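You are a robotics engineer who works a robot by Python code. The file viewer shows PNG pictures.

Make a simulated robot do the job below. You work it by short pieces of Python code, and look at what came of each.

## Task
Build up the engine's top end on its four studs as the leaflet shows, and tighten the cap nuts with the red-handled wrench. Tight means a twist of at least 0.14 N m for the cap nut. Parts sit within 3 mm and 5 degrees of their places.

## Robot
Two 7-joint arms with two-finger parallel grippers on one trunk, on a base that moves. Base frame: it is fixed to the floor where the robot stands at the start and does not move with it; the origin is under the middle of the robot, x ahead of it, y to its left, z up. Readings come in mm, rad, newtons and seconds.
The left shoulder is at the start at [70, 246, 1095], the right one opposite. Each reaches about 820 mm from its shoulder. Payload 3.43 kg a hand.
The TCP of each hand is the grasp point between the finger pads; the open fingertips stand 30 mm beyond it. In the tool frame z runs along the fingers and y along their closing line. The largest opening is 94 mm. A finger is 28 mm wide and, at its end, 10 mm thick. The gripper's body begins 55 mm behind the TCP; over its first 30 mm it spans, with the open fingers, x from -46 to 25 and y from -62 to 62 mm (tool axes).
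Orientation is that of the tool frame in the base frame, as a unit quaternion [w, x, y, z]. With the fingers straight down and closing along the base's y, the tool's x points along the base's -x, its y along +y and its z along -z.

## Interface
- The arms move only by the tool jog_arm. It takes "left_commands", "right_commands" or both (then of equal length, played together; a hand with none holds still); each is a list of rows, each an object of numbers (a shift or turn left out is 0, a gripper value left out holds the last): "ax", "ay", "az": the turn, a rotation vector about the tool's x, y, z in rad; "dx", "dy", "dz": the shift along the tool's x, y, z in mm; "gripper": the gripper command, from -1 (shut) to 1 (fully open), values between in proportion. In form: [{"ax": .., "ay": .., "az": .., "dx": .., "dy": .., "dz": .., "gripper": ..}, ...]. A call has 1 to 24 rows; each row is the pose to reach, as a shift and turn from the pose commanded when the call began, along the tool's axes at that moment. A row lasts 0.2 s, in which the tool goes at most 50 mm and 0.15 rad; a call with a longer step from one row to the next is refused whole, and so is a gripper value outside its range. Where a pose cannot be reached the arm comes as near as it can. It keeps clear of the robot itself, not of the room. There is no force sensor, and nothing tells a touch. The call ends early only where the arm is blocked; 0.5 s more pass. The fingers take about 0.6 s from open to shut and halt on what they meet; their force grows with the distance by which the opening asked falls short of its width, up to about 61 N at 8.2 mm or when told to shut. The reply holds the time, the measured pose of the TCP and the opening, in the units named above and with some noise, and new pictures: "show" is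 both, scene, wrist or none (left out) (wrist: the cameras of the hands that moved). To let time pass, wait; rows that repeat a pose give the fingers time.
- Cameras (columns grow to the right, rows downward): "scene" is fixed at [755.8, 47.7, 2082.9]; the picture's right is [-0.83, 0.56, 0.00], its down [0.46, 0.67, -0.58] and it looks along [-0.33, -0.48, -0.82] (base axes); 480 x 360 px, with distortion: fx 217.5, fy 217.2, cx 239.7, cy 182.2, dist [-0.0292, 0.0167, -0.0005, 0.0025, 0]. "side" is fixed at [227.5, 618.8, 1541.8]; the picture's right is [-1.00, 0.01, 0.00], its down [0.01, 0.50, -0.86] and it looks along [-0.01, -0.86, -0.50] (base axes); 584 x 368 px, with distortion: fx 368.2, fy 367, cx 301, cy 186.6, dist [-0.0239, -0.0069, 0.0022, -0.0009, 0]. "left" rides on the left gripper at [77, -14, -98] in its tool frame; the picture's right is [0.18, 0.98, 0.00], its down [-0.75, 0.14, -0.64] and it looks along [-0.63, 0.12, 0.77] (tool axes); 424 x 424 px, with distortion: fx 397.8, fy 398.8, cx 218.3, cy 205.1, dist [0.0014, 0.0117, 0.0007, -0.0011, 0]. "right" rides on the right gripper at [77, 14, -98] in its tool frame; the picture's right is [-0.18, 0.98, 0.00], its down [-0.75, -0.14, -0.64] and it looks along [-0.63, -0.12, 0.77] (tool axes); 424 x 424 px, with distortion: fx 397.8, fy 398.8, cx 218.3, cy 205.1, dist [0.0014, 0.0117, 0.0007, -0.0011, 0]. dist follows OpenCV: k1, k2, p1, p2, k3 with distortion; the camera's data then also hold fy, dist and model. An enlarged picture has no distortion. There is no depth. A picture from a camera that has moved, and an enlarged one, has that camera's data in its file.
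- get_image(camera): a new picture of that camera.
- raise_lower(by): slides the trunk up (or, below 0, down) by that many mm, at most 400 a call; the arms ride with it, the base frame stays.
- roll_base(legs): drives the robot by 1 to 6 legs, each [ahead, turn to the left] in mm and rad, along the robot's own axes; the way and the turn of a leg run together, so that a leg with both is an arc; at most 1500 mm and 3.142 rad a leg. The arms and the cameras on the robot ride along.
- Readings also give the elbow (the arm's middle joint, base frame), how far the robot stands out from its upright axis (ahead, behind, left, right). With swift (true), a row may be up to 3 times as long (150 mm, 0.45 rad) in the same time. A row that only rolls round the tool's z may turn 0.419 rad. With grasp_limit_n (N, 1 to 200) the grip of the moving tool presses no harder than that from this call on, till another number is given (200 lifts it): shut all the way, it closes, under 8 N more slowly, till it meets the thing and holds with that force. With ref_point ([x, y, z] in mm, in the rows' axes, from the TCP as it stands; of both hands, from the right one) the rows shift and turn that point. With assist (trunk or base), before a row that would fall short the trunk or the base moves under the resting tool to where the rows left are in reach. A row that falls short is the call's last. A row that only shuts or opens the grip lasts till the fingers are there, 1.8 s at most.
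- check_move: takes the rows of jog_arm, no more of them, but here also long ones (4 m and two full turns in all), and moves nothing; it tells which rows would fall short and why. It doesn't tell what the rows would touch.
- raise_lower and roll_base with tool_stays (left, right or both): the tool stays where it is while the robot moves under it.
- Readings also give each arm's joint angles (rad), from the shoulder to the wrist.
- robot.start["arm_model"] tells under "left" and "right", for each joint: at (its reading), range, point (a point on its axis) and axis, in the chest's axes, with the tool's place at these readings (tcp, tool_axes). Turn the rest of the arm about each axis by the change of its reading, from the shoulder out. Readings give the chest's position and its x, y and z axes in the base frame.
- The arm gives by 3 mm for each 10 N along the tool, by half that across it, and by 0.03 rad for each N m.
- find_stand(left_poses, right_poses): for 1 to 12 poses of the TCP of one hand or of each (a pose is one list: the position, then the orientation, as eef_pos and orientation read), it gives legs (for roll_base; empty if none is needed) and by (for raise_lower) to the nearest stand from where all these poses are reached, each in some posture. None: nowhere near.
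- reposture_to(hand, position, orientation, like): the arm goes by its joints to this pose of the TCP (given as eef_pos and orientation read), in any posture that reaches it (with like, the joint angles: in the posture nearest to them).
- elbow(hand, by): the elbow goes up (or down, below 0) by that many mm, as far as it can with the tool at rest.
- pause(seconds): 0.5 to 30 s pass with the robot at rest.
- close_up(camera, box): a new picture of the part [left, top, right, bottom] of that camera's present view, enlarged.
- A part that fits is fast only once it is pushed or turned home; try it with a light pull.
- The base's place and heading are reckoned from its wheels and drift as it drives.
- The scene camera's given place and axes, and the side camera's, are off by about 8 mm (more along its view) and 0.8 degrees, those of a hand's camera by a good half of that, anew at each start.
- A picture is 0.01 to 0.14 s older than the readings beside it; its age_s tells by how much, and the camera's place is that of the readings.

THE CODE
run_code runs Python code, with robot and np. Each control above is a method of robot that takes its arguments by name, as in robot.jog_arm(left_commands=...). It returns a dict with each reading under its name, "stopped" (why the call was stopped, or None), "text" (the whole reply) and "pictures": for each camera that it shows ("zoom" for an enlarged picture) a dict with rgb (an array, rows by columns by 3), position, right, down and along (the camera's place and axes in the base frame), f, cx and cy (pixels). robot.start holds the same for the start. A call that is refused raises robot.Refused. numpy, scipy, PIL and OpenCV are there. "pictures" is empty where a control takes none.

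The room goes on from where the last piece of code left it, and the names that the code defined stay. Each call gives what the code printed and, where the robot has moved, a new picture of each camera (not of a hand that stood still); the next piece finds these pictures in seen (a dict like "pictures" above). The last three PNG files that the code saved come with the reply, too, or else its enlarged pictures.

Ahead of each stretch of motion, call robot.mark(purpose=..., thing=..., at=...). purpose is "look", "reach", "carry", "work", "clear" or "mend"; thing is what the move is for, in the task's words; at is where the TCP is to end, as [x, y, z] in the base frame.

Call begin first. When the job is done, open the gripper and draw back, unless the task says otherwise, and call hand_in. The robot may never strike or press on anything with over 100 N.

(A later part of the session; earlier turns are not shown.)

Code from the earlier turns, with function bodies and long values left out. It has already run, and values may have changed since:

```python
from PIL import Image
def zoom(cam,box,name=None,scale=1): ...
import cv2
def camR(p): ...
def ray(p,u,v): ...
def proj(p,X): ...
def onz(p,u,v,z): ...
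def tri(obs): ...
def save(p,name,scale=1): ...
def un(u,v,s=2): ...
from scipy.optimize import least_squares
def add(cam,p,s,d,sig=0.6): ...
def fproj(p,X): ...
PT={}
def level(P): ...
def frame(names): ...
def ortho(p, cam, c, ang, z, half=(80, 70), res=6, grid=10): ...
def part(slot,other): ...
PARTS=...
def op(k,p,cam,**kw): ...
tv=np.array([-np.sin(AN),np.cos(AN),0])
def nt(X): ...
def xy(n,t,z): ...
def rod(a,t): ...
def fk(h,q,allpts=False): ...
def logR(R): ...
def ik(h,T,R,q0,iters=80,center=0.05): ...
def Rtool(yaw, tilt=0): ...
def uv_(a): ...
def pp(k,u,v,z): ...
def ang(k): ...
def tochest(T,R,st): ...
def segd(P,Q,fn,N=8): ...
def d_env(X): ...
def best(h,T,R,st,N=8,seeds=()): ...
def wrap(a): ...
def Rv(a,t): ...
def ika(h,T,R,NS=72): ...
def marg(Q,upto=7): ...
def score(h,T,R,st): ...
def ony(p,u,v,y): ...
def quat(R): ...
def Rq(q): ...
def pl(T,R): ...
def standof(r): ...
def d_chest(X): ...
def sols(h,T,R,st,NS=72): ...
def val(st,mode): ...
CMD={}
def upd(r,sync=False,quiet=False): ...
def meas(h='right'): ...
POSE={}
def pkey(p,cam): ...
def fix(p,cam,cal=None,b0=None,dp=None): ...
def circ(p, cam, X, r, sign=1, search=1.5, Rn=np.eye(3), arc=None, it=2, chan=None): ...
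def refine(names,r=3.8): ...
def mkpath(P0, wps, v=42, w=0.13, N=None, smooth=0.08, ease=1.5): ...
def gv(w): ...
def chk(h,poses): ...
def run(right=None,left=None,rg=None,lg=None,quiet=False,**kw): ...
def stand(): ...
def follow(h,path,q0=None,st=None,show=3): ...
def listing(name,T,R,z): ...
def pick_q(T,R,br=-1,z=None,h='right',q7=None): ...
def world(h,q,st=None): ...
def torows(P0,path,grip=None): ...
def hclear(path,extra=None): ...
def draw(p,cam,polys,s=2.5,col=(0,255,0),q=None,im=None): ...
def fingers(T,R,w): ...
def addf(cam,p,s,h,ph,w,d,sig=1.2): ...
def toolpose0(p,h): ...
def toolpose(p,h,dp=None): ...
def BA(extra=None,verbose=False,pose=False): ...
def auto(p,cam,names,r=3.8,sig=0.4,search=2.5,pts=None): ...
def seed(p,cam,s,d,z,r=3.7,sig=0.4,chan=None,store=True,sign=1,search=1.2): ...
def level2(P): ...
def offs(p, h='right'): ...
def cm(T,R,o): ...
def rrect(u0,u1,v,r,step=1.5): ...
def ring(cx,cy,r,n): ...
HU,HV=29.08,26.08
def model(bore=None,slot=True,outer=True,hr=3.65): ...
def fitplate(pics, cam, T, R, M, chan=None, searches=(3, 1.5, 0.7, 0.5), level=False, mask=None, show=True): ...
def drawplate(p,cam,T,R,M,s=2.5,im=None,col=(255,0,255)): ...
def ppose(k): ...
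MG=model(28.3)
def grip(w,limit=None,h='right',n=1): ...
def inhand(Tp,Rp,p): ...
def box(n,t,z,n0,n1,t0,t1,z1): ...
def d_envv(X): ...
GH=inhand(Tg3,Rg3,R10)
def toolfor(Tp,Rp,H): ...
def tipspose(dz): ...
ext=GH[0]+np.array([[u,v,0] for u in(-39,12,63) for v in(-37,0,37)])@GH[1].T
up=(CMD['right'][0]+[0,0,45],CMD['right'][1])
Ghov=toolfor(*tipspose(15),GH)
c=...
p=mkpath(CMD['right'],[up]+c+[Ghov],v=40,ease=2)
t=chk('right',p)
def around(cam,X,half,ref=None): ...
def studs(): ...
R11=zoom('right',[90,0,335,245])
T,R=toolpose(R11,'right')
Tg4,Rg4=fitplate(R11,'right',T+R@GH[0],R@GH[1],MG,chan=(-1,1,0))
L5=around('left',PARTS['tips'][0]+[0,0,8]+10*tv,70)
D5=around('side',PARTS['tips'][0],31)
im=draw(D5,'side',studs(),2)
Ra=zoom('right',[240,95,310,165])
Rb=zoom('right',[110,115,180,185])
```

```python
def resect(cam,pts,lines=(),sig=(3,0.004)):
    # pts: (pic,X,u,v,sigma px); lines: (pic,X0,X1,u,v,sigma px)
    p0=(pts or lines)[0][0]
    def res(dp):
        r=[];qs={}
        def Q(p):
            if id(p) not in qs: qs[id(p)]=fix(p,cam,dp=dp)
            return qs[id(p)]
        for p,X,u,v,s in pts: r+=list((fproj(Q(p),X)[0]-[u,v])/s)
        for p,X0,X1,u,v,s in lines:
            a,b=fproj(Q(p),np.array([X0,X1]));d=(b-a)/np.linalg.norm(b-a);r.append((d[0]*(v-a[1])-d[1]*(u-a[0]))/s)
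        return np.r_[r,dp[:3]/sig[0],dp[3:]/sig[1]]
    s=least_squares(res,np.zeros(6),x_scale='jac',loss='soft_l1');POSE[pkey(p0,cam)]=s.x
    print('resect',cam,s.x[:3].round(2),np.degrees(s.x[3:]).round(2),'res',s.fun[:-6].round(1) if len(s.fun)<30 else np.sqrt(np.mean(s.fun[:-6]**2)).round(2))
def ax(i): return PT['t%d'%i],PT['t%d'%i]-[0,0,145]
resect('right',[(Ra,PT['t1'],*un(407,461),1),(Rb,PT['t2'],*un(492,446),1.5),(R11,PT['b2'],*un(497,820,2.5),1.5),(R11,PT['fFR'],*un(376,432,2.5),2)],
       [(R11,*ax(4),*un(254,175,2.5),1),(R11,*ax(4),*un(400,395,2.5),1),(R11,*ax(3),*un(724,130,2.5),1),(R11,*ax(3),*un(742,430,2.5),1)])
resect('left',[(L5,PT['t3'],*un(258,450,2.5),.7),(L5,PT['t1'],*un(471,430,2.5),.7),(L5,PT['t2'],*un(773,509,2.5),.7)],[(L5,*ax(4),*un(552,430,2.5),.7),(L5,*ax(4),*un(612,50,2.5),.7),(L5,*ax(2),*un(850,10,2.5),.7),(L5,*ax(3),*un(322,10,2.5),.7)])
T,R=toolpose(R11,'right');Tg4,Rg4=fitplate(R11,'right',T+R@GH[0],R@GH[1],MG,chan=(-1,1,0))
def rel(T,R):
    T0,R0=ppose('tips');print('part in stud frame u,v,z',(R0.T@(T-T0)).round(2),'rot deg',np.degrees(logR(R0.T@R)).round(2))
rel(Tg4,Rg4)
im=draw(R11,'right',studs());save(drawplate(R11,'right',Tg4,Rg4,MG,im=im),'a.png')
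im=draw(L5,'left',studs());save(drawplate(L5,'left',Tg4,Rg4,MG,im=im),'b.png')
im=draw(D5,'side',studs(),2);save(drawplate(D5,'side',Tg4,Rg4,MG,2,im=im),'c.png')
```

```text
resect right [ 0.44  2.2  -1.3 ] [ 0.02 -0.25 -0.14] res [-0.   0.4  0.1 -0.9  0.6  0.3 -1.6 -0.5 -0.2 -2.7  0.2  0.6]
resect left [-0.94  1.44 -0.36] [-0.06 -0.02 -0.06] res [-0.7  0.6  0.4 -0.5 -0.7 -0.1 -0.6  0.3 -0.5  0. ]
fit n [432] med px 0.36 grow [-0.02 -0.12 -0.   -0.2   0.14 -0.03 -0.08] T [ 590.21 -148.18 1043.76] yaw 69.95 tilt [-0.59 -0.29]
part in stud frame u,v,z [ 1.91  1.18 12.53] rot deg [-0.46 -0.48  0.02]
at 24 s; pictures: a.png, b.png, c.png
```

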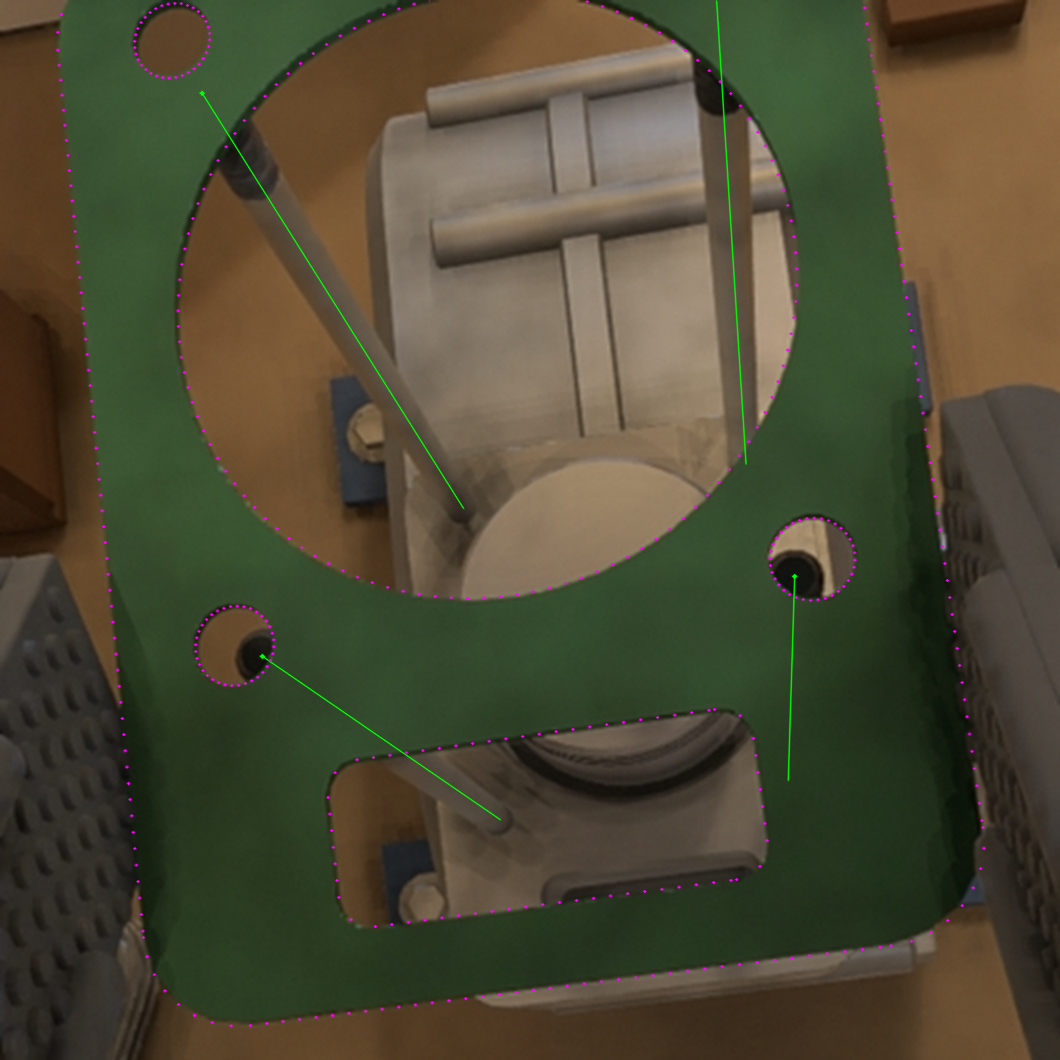

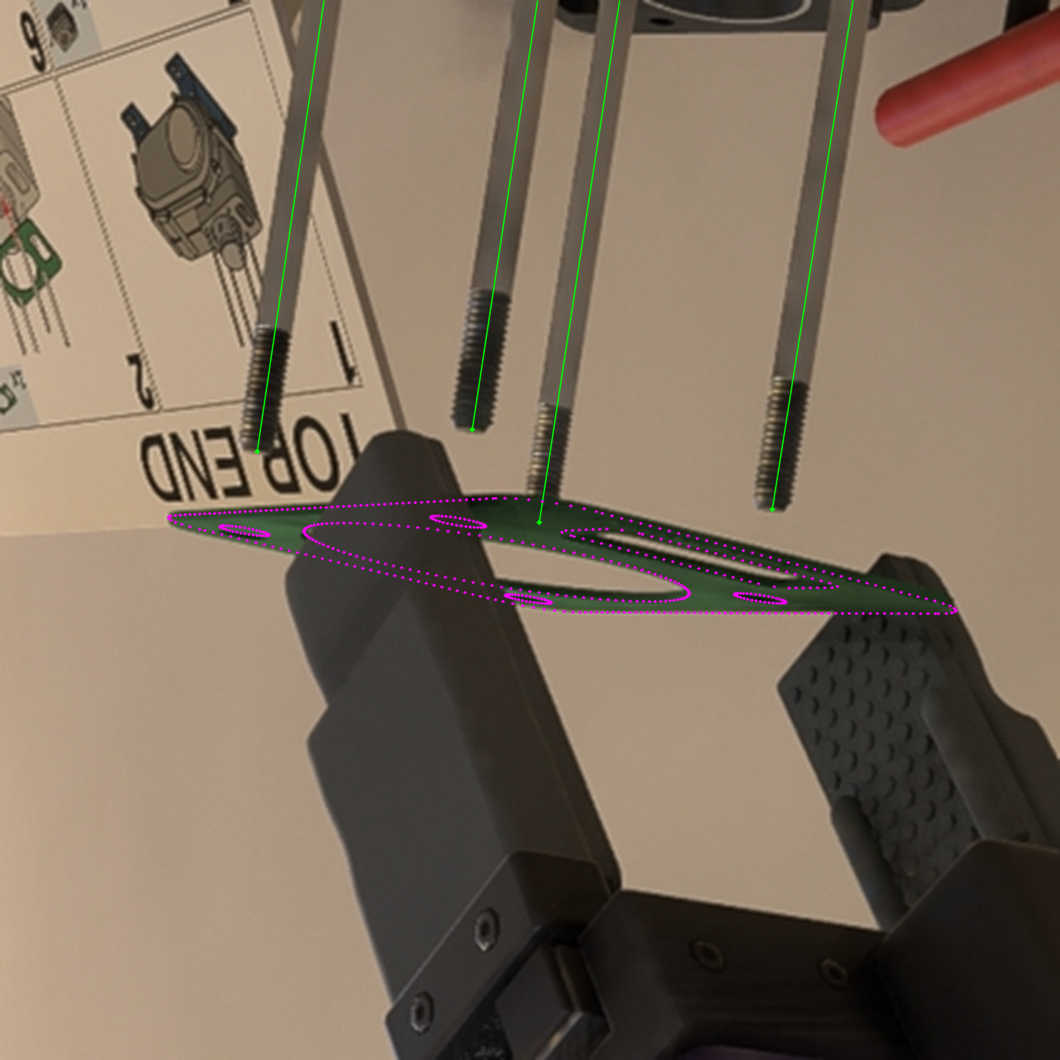

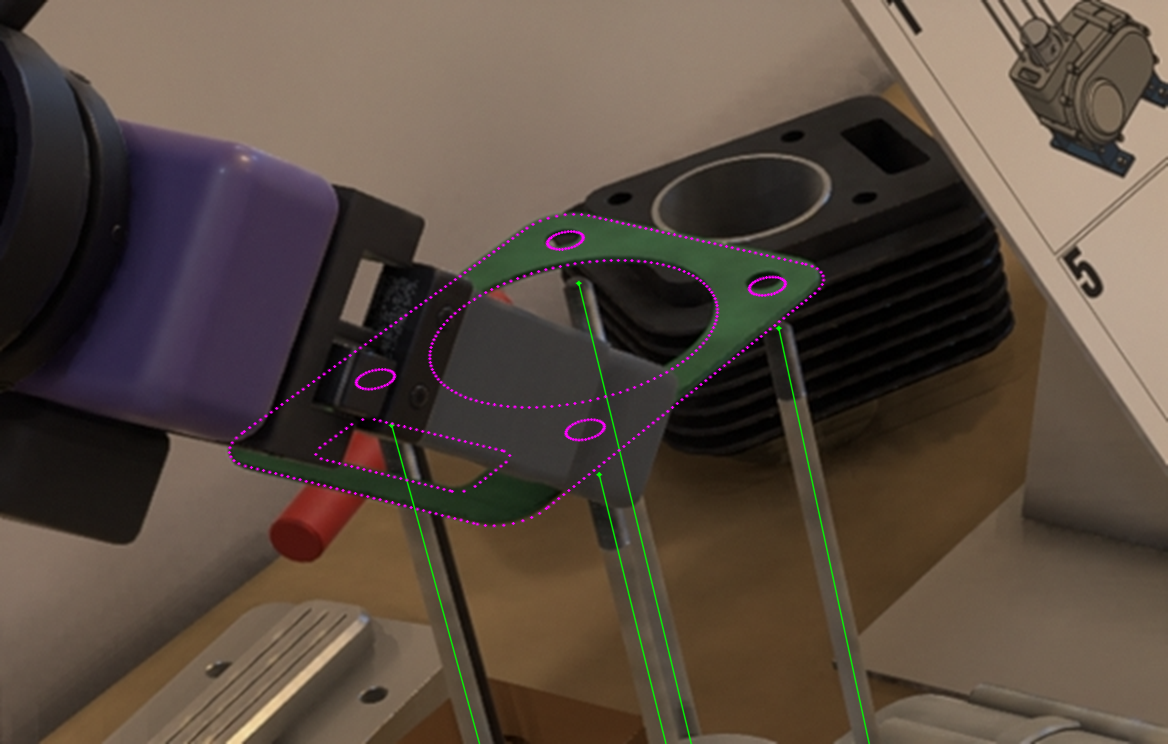

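```python
def correct(Tp,Rp,dz,rot=(0,0,1),off=(0,0)):
    # command that takes the held part from its measured pose onto the studs' axis, dz above the tips
    T0,R0=ppose('tips');w=R0@(logR(R0.T@Rp)*-np.array(rot));dR=cv2.Rodrigues(w)[0]
    Tt=T0+R0@np.array([off[0],off[1],dz])
    return Tt+dR@(CMD['right'][0]-Tp),dR@CMD['right'][1]
tgt=correct(Tg4,Rg4,4.0,rot=(0.5,0.5,1))
r=run(right=mkpath(CMD['right'],[tgt],N=2))
R12=zoom('right',[90,0,335,245]);Ra=zoom('right',[240,95,310,165]);Rb=zoom('right',[110,115,180,185])
save(np.hstack([np.array(Image.fromarray(x['rgb']).resize((848,848),Image.LANCZOS)) for x in (Rb,Ra)]),'a.png')
L6=around('left',PARTS['tips'][0]+[0,0,8]+10*tv,70);save(L6,'b.png',2.5)
```

```text
right t 25.1 pos [ 608.9 -101.8 1060.9] err [-1.2 -0.7 -1. ] rot err deg [-0.15 -0.05 -0.02] w 72.8 q [1.892, 0.435, 1.03, 1.676, 0.932, 2.517, 2.244] elbow nt [ 613.  -65. 1320.] chest z 1251.1
at 25 s; pictures: scene, right, side, a.png, b.png
```

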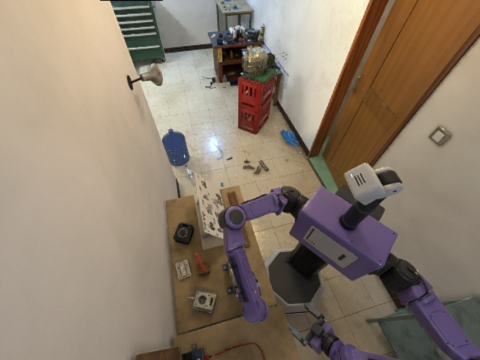

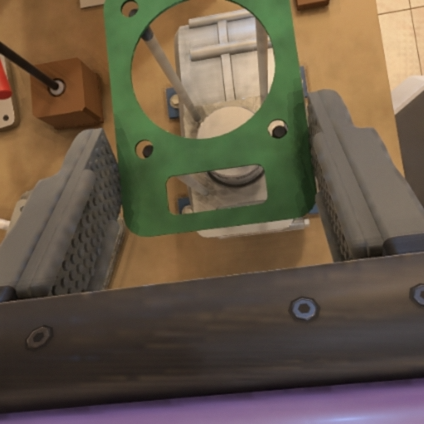

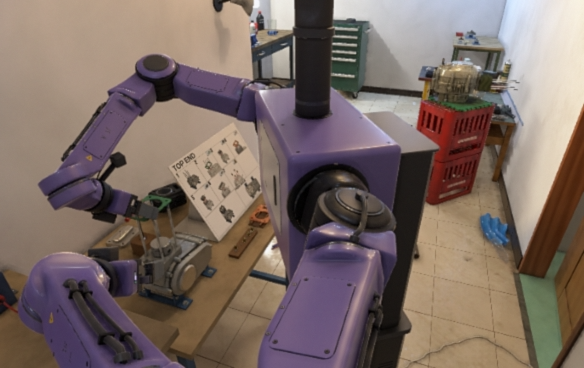

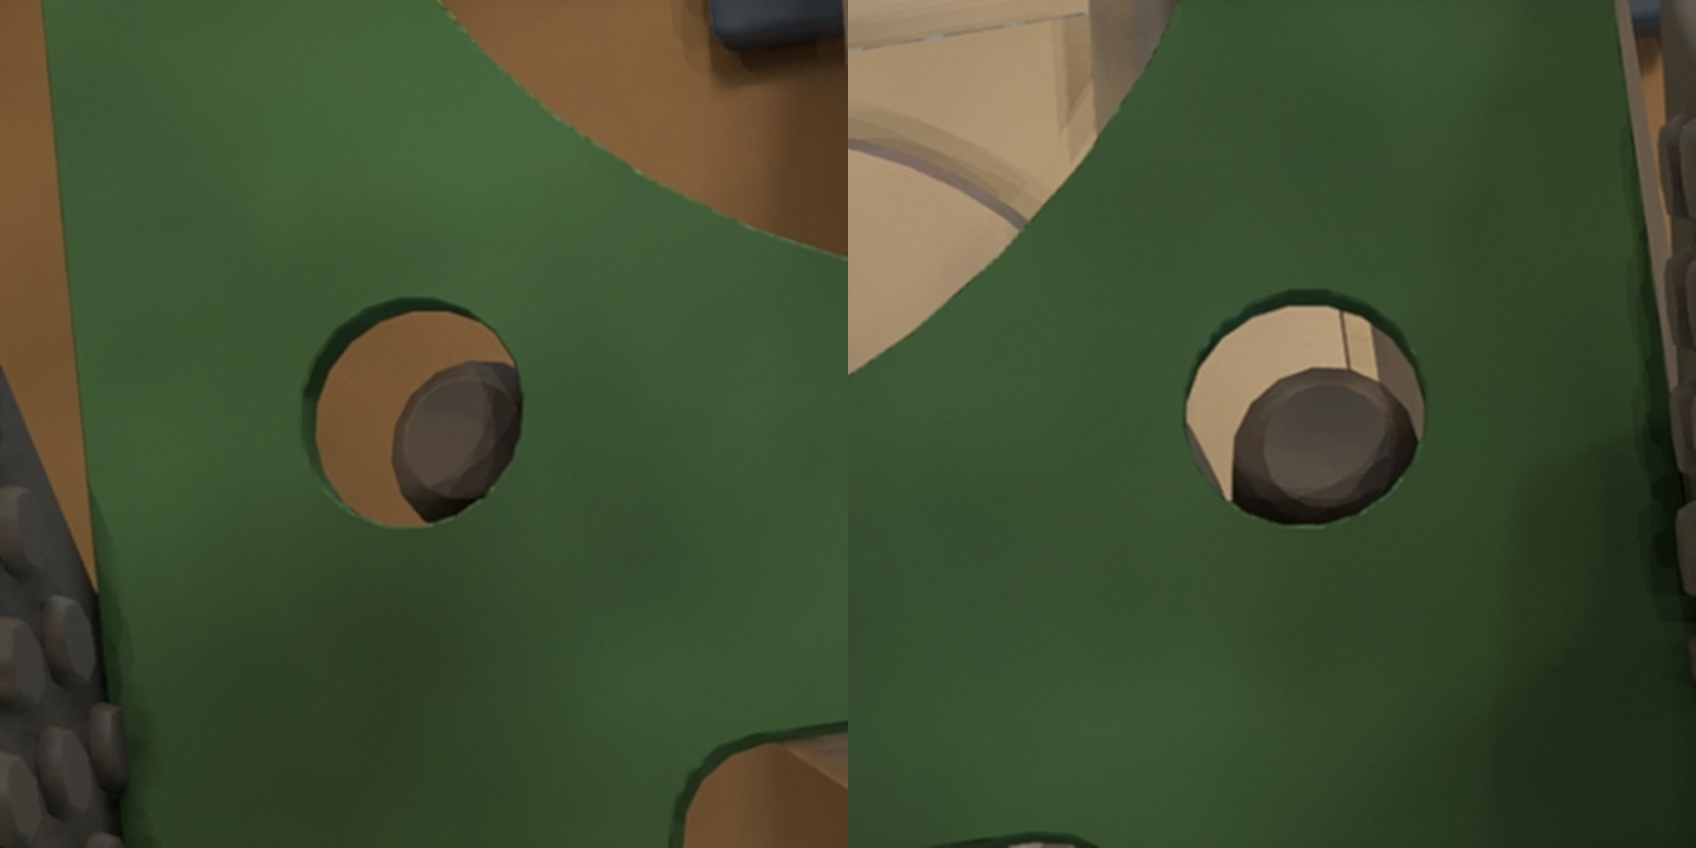

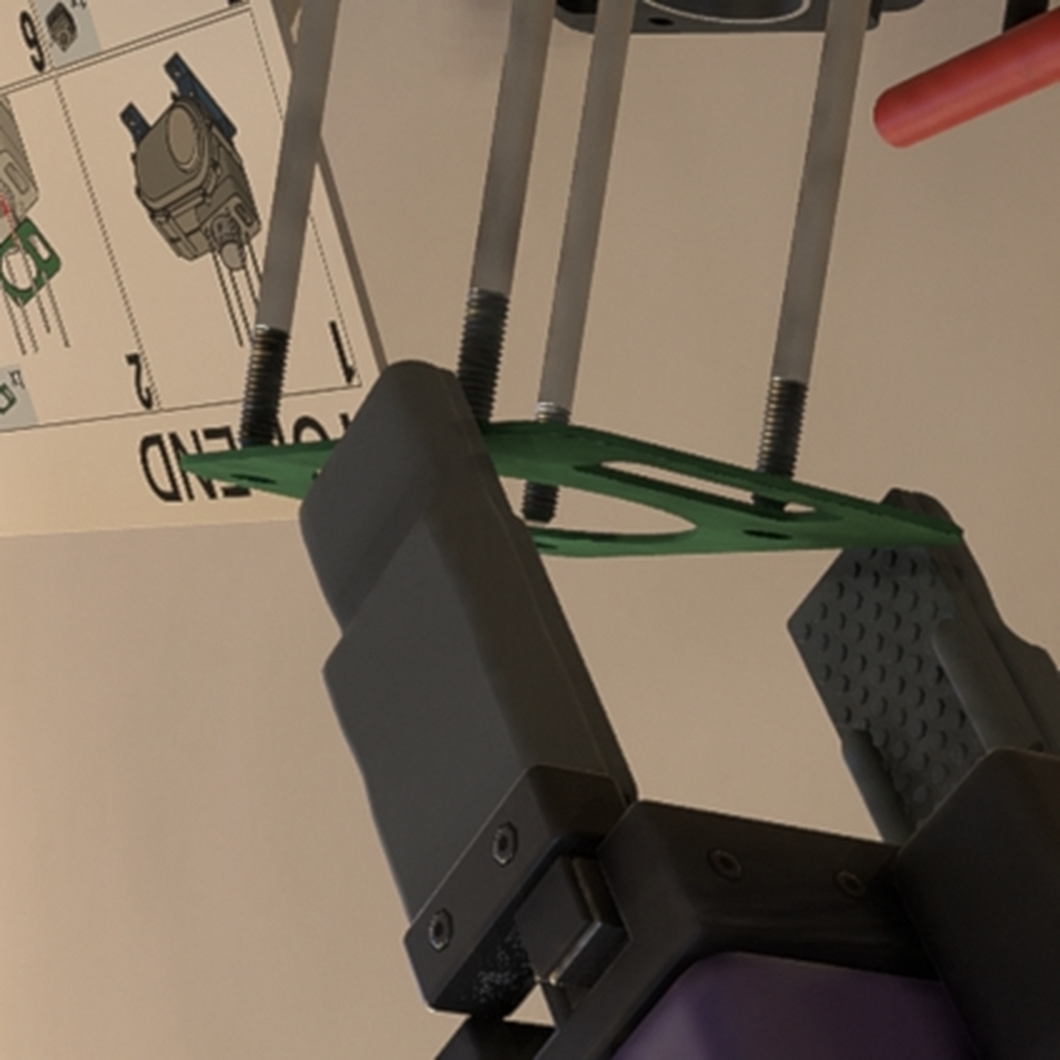

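```python
GH=inhand(Tg4,Rg4,R11)
T,R=toolpose(R12,'right');Tg5,Rg5=T+R@GH[0],R@GH[1]
for p,uv,sv in ((Ra,(1323-848,445),1),(Rb,(466,438),-1)):
    o_,d_=ray(fix(p,'right'),*un(*uv))
    for dz in (3,4.5):
        n_=Rg5[:,2];X=o_+d_*((Tg5-dz*n_-o_)@n_)/(d_@n_);print(dz,'stud minus hole (u,v)',(Rg5.T@(X-Tg5))[:2]-[HU,sv*HV])
```

```text
3 stud minus hole (u,v) [0.299 0.62 ]
4.5 stud minus hole (u,v) [-0.093  0.716]
3 stud minus hole (u,v) [0.269 0.79 ]
4.5 stud minus hole (u,v) [-0.124  0.371]
at 25 s; pictures: none, as the robot has not moved
```

```python
T0,R0=ppose('tips');C=CMD['right'];d=R0@np.array([0.15,0.6,0])
r=run(right=[(C[0]+d-[0,0,z],C[1]) for z in (1,4,9,16)])
R13=zoom('right',[90,0,335,245]);save(R13,'a.png',2.5)
L7=around('left',PARTS['tips'][0]+[0,0,0]+10*tv,70);save(L7,'b.png',2.5)
T,R=toolpose(R13,'right');Tg6,Rg6=fitplate(R13,'right',T+R@GH[0],R@GH[1],MG,chan=(-1,1,0));H2=inhand(Tg6,Rg6,R13);print(H2[0]-GH[0],np.degrees(logR(H2[1]@GH[1].T)))
```

```text
right t 26.4 pos [ 609.8 -102.  1045.7] err [ 0.2 -1.2 -0.2] rot err deg [-0.15 -0.05 -0.02] w 72.8 q [1.85, 0.433, 1.037, 1.667, 0.92, 2.494, 2.272] elbow nt [ 619.  -61. 1311.] chest z 1251.1
fit n [406] med px 0.3 grow [-0.01  0.06 -0.   -0.02  0.1  -0.05 -0.19] T [ 589.72 -153.57 1021.45] yaw 69.99 tilt [-0.23  0.35]
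[ 0.203  0.069 -0.341] [0.126 0.154 0.17 ]
at 26 s; pictures: scene, right, side, a.png, b.png
```

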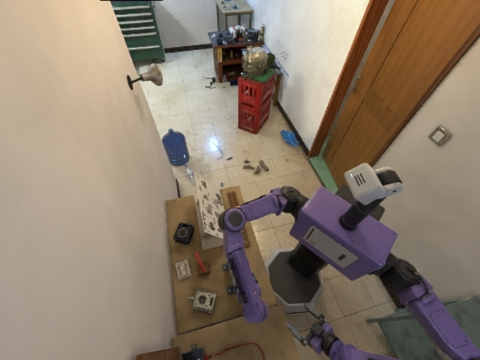

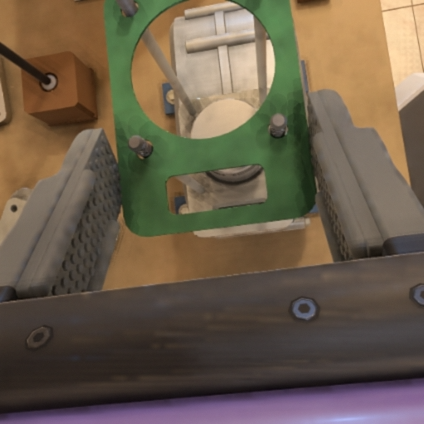

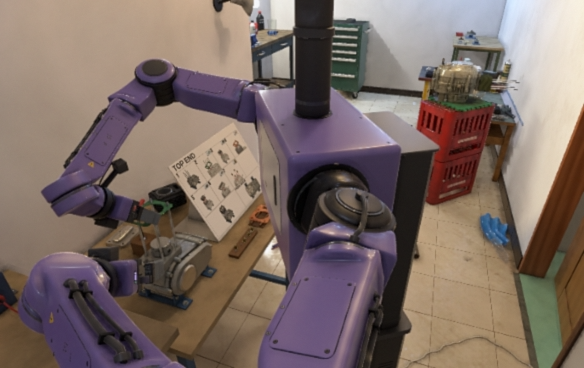

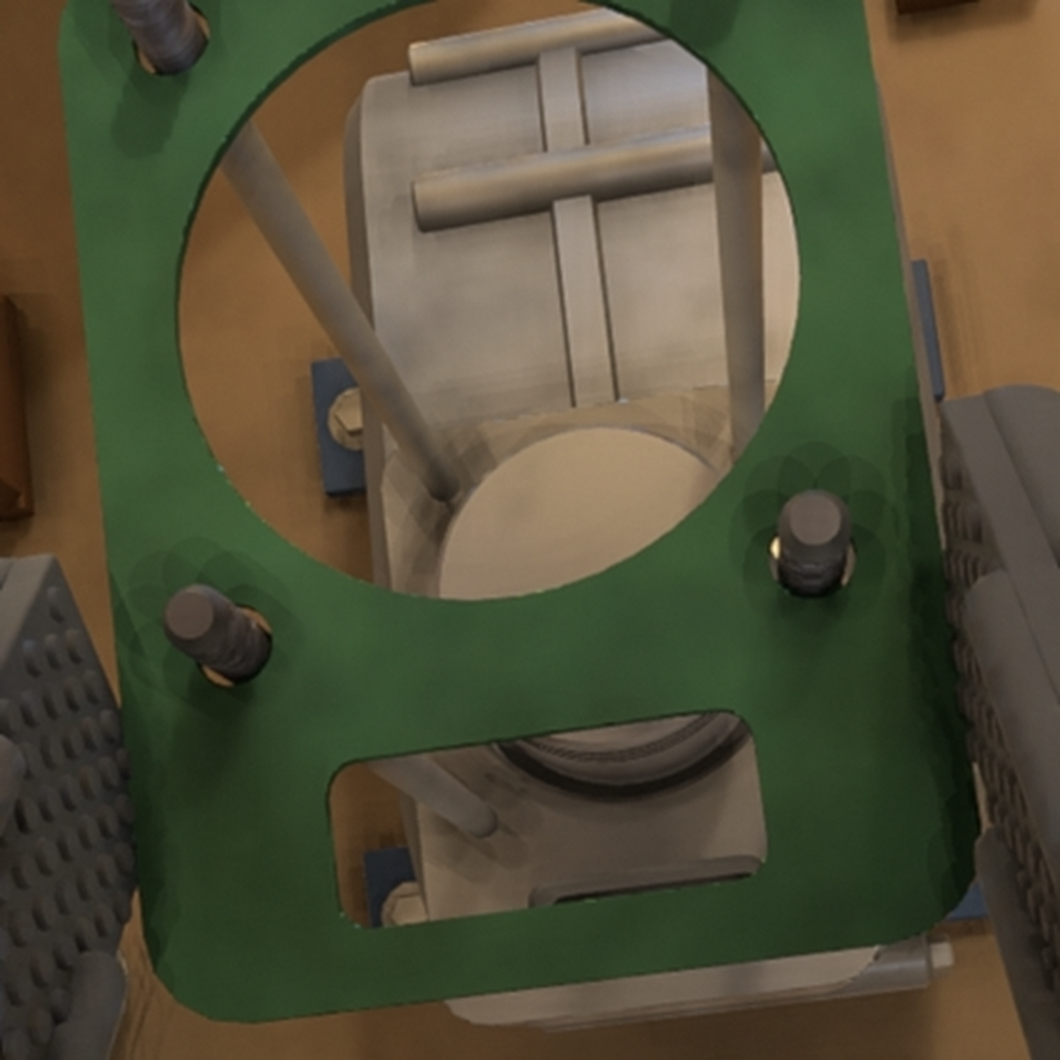

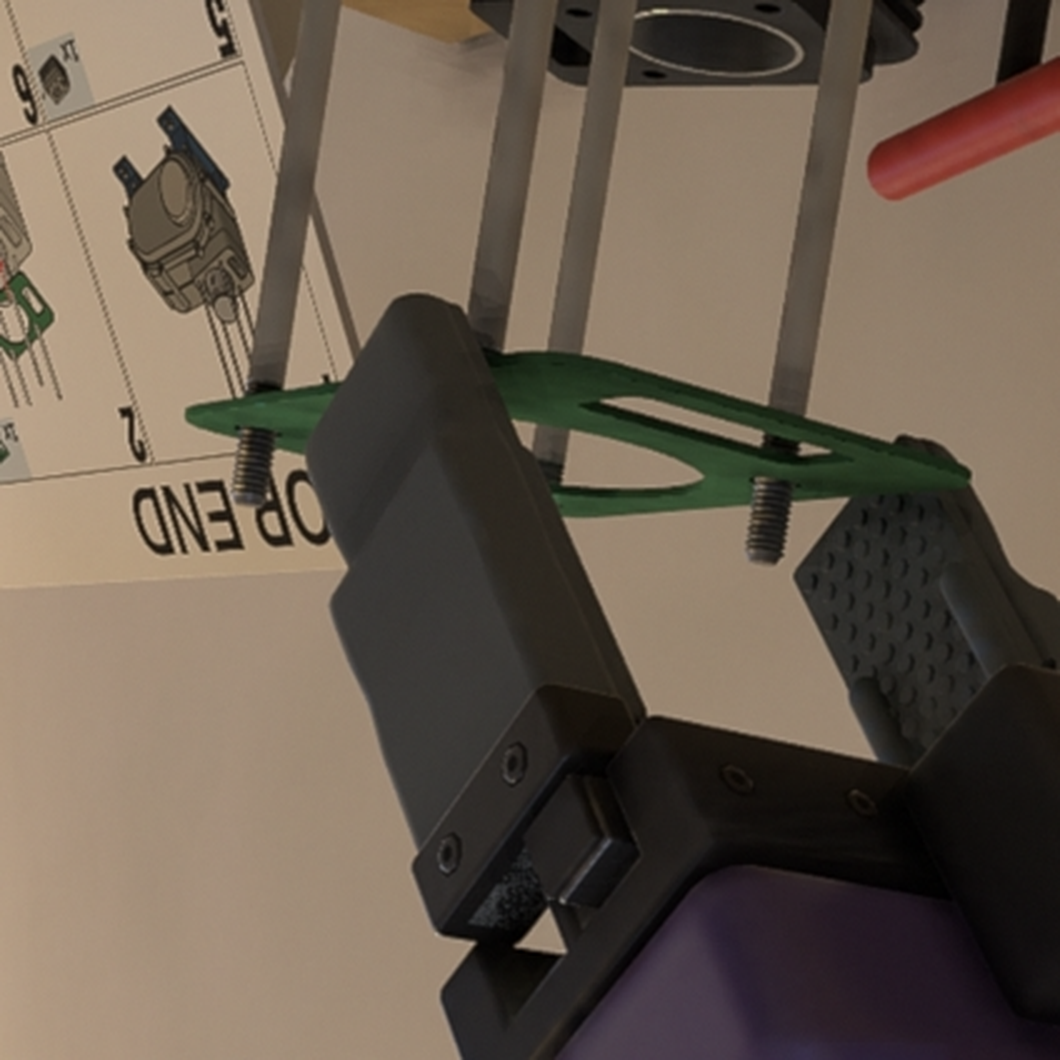

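```python
C=CMD['right']
r=run(right=mkpath(C,[(C[0]-[0,0,65],C[1])],v=14))
R14=zoom('right',[90,0,335,245]);save(R14,'a.png',2.5)
T,R=toolpose(R14,'right');Tg6,Rg6=fitplate(R14,'right',T+R@GH[0],R@GH[1],MG,chan=(-1,1,0));H2=inhand(Tg6,Rg6,R14);print(H2[0]-GH[0],np.degrees(logR(H2[1]@GH[1].T)))
```

```text
right t 28.4 pos [ 609.9 -100.5  979.1] err [ 0.3  0.3 -1.8] rot err deg [-0.15 -0.05 -0.02] w 72.8 q [1.677, 0.412, 1.051, 1.593, 0.873, 2.388, 2.363] elbow nt [ 621.  -53. 1265.] chest z 1251.1
fit n [380] med px 0.29 grow [-0.   -0.02 -0.   -0.02  0.05 -0.04 -0.19] T [ 591.34 -151.64  954.95] yaw 70.05 tilt [-0.1   0.29]
[ 0.159  0.021 -0.312] [-0.026  0.114 -0.029]
at 28 s; pictures: scene, right, side, a.png
```

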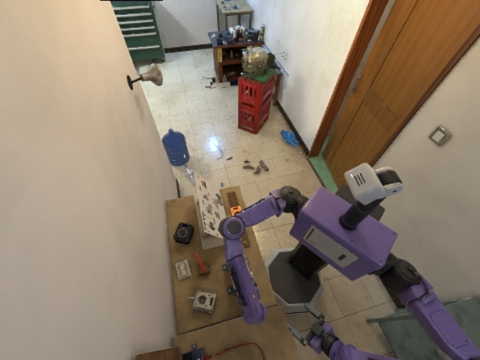

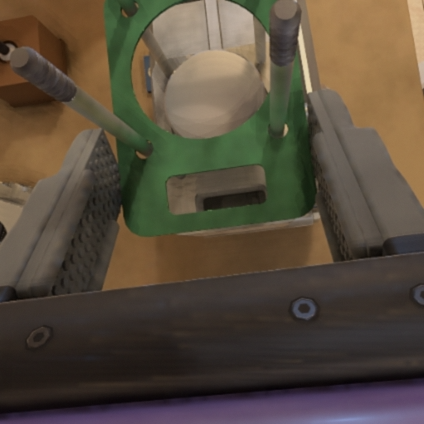

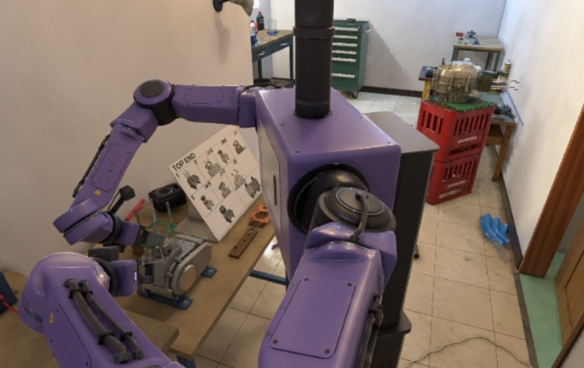

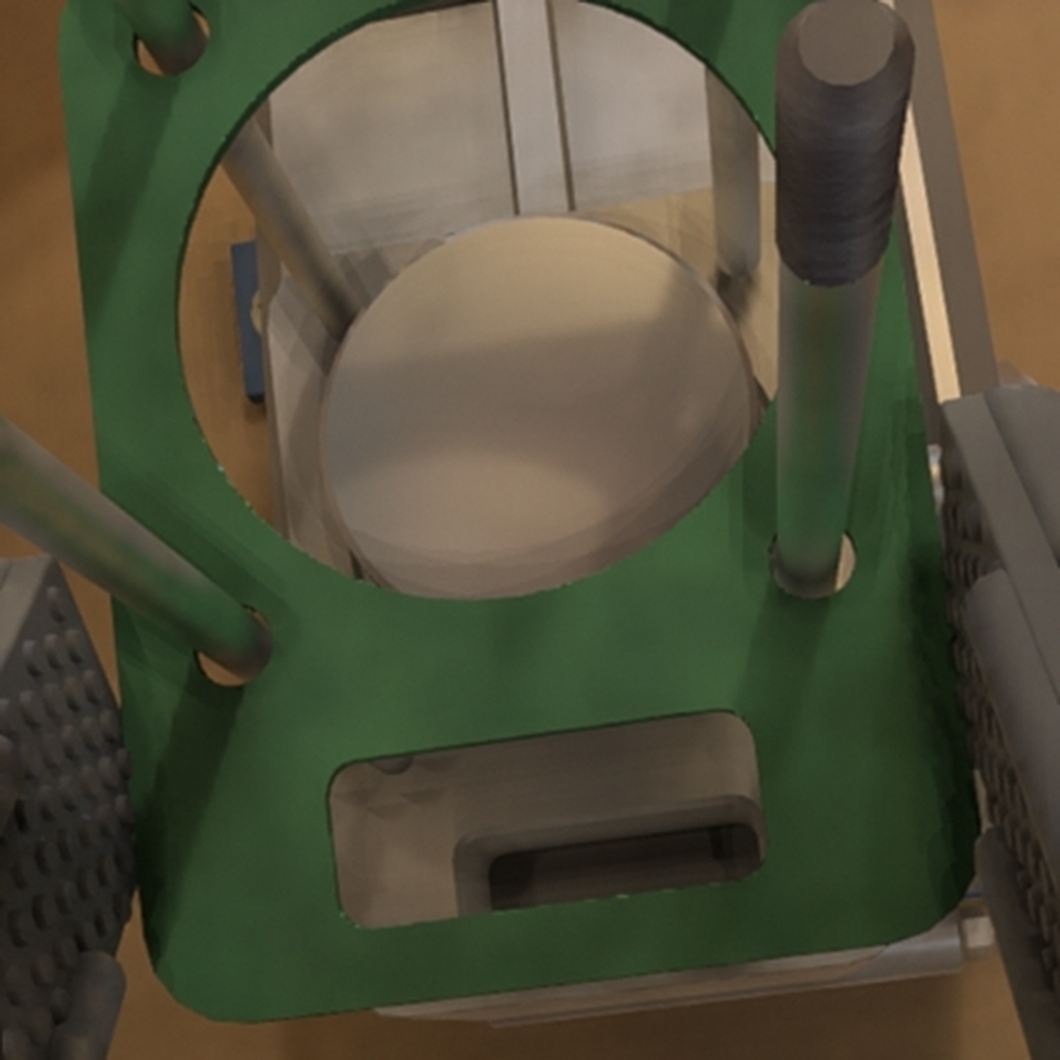

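```python
C=CMD['right'];d=R0@np.array([-0.5,-0.4,0])
r=run(right=mkpath(C,[(C[0]+d-[0,0,56.5],C[1])],v=13))
R15=zoom('right',[90,0,335,245]);save(R15,'a.png',2.5)
D6=around('side',PARTS['eng'][0]+[0,0,20],31);save(D6,'b.png',2)
```

```text
right t 30.1 pos [ 608.8 -101.3  925. ] err [-1.   0.1  0.6] rot err deg [-0.15 -0.05 -0.02] w 72.8 q [1.539, 0.379, 1.056, 1.503, 0.84, 2.299, 2.416] elbow nt [ 620.  -44. 1227.] chest z 1251.1
at 30 s; pictures: scene, right, side, a.png, b.png
```

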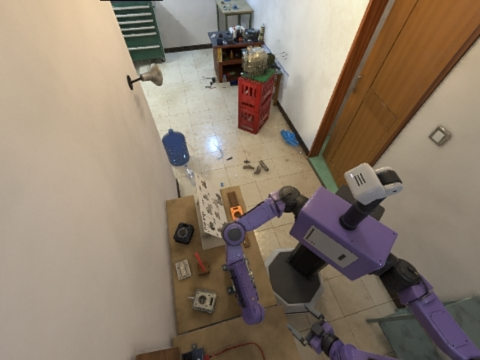

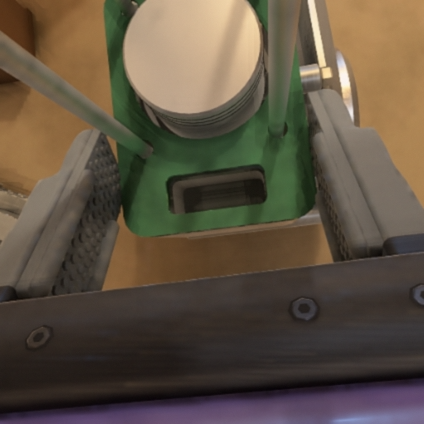

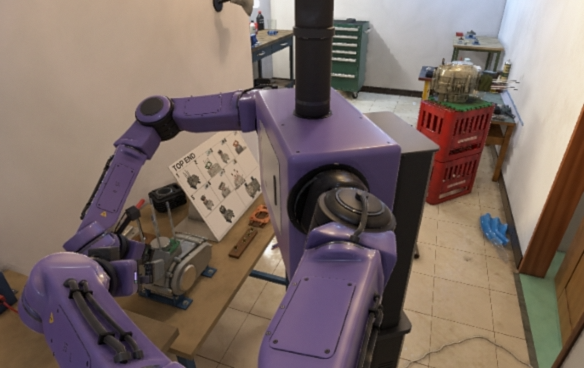

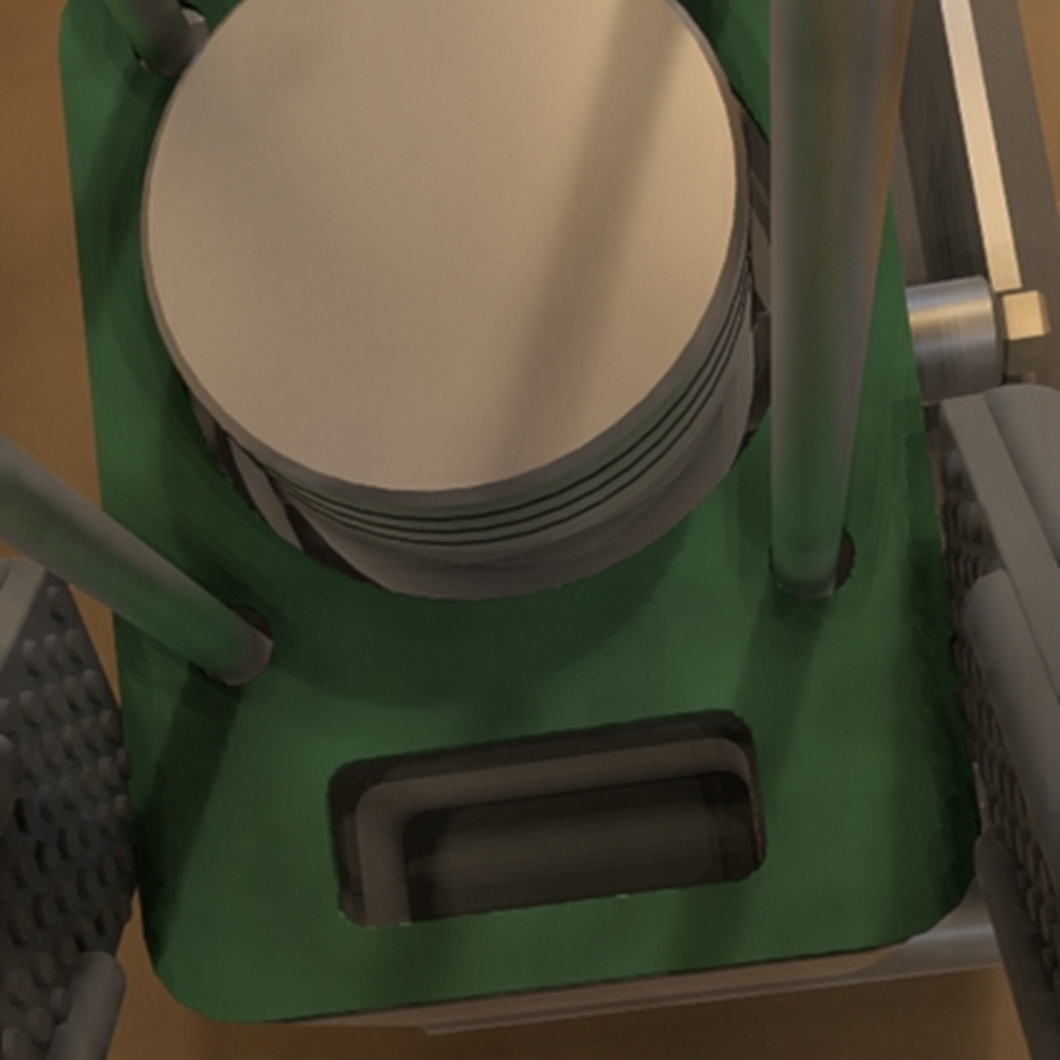

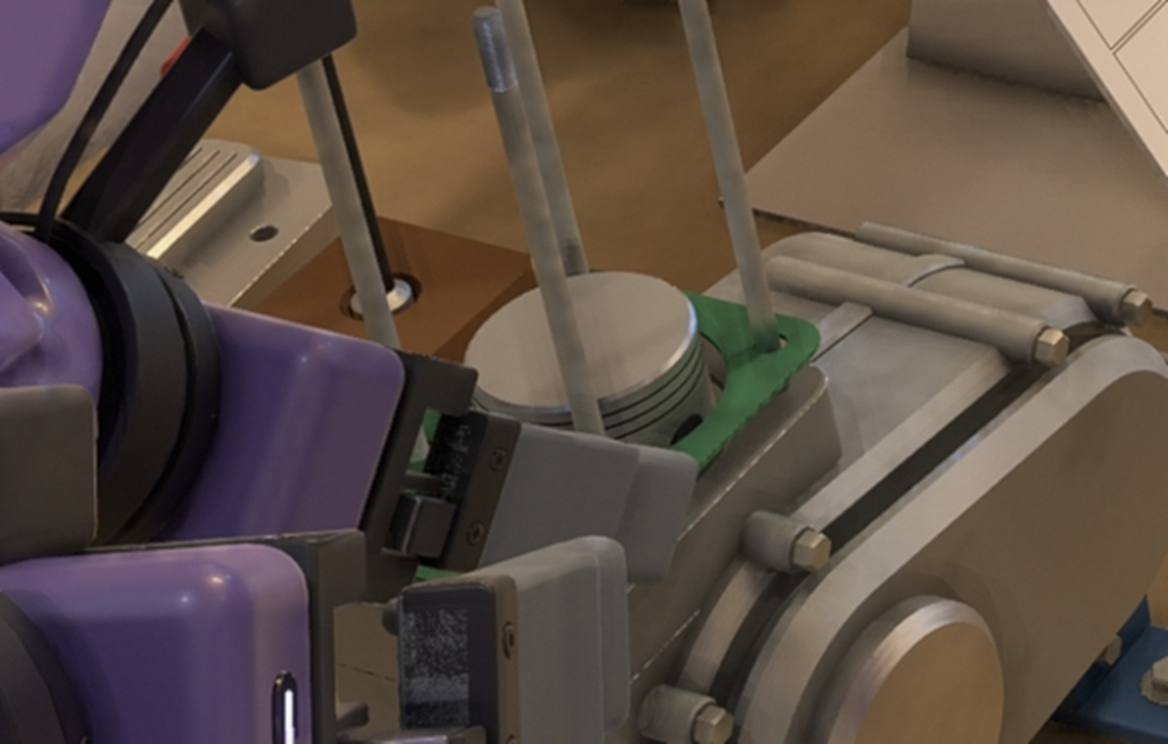

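```python
C=CMD['right']
Rb_=Rtool(ang('bar'))
Bpre=(pp('bar',11,0,818.5+34-8+75),Rb_)
pth=mkpath(C,[(C[0]+[0,0,90]+12*tv,C[1]),(C[0]+[0,0,175]+10*tv,Rtool(-110,38)),(xy(790,-70,1110),Rtool(-125,12)),(xy(872,-270,1060),Rb_),Bpre],v=42)
print(len(pth),hclear(pth));q=follow('right',pth,show=4)
Bat=(pp('bar',11,0,818.5+26),Rb_)
cb=[(pp('bar',11,0,1060),Rb_),(xy(830,-150,1150),Rtool(-70)),(xy(720,-30,1170),Rtool(0)),(pp('tips',11,0,1160),Rtool(70)),(pp('tips',11,0,985),Rtool(70))]
print(chk('right',pth[2::3]+[Bpre,Bat]+cb))
robot.mark(purpose='clear',thing='green base gasket',at=(C[0]+[0,0,175]).tolist())
r=grip(94,n=1)
R16=zoom('right',[90,0,335,245]);save(R16,'a.png',2.5)
```

```text
21 [ 19.  27.  27.  30.  34.  36.  38.  39.  51.  80. 114. 115.  87.  67.  66.  58.  49.  46.  45.  44.  44.]
0 [1.57 0.39 1.06 1.52 0.85 2.32 2.4 ] m 0.54 c 72 dq 0.03 elbow [ 619.  -44. 1236.]
4 [1.94 0.53 1.1  1.72 0.96 2.47 2.28] m 0.39 c 134 dq 0.08 elbow [ 618.  -91. 1333.]
8 [2.05 1.03 1.07 1.79 0.88 2.3  2.16] m 0.57 c 178 dq 0.11 elbow [ 603. -236. 1317.]
12 [2.04 1.37 1.12 1.58 0.87 2.11 1.94] m 0.75 c 133 dq 0.07 elbow [ 562. -314. 1278.]
16 [1.94 1.49 1.12 1.21 1.05 1.82 1.79] m 1.03 c 85 dq 0.10 elbow [ 543. -337. 1257.]
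20 [1.62 1.36 1.   0.99 1.51 1.35 1.82] m 0.95 c 80 dq 0.06 elbow [ 565. -312. 1239.]
every row is in reach
right t 30.6 pos [ 608.9 -101.1  924.9] err [-0.9  0.3  0.5] rot err deg [-0.15 -0.05 -0.02] w 94.1 q [1.539, 0.379, 1.056, 1.501, 0.838, 2.299, 2.416] elbow nt [ 620.  -44. 1226.] chest z 1251.1
at 31 s; pictures: scene, right, side, a.png
```

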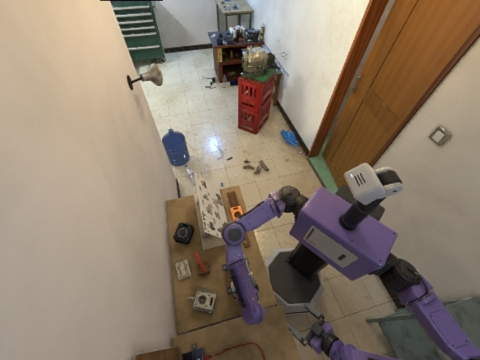

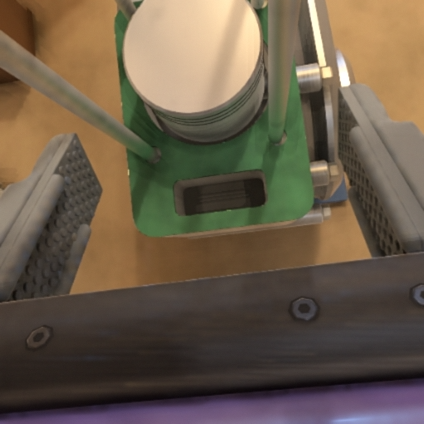

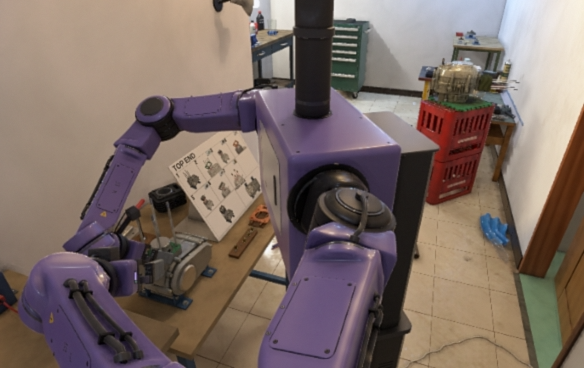

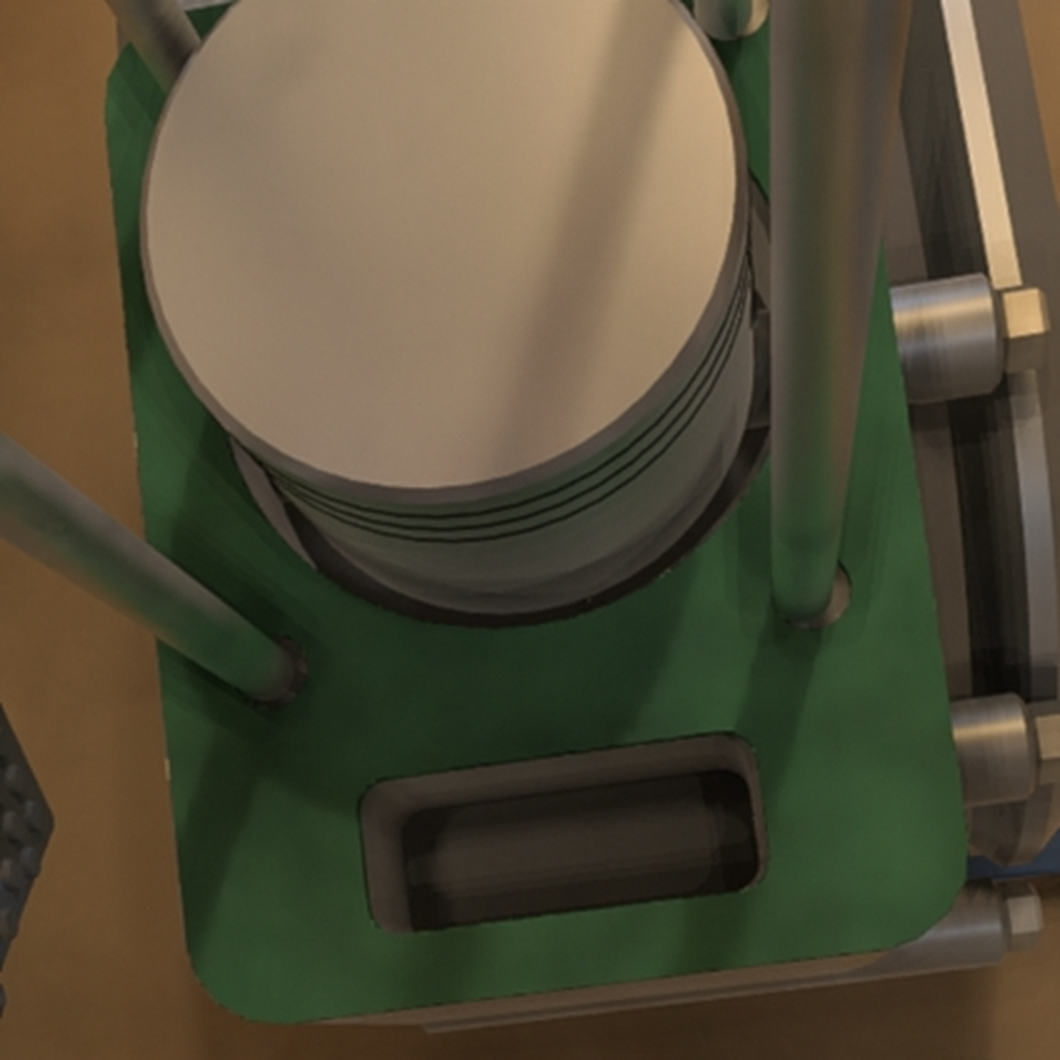

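```python
robot.mark(purpose='reach',thing='cylinder barrel',at=Bat[0].tolist())
r=run(right=pth)
Rb1=around('right',pp('bar',10,0,815),125);save(Rb1,'a.png',2.5)
D7=around('side',PARTS['eng'][0]+[0,0,10],31);save(D7,'b.png',2)
```

```text
right t 35.3 pos [ 721.4 -577.6  920.5] err [1.1 0.6 1. ] rot err deg [-0.04  0.11  0.01] w 94.1 q [1.672, 1.353, 0.934, 0.986, 1.524, 1.351, 1.824] elbow nt [ 565. -310. 1242.] chest z 1251.1
at 35 s; pictures: scene, right, side, a.png, b.png
```

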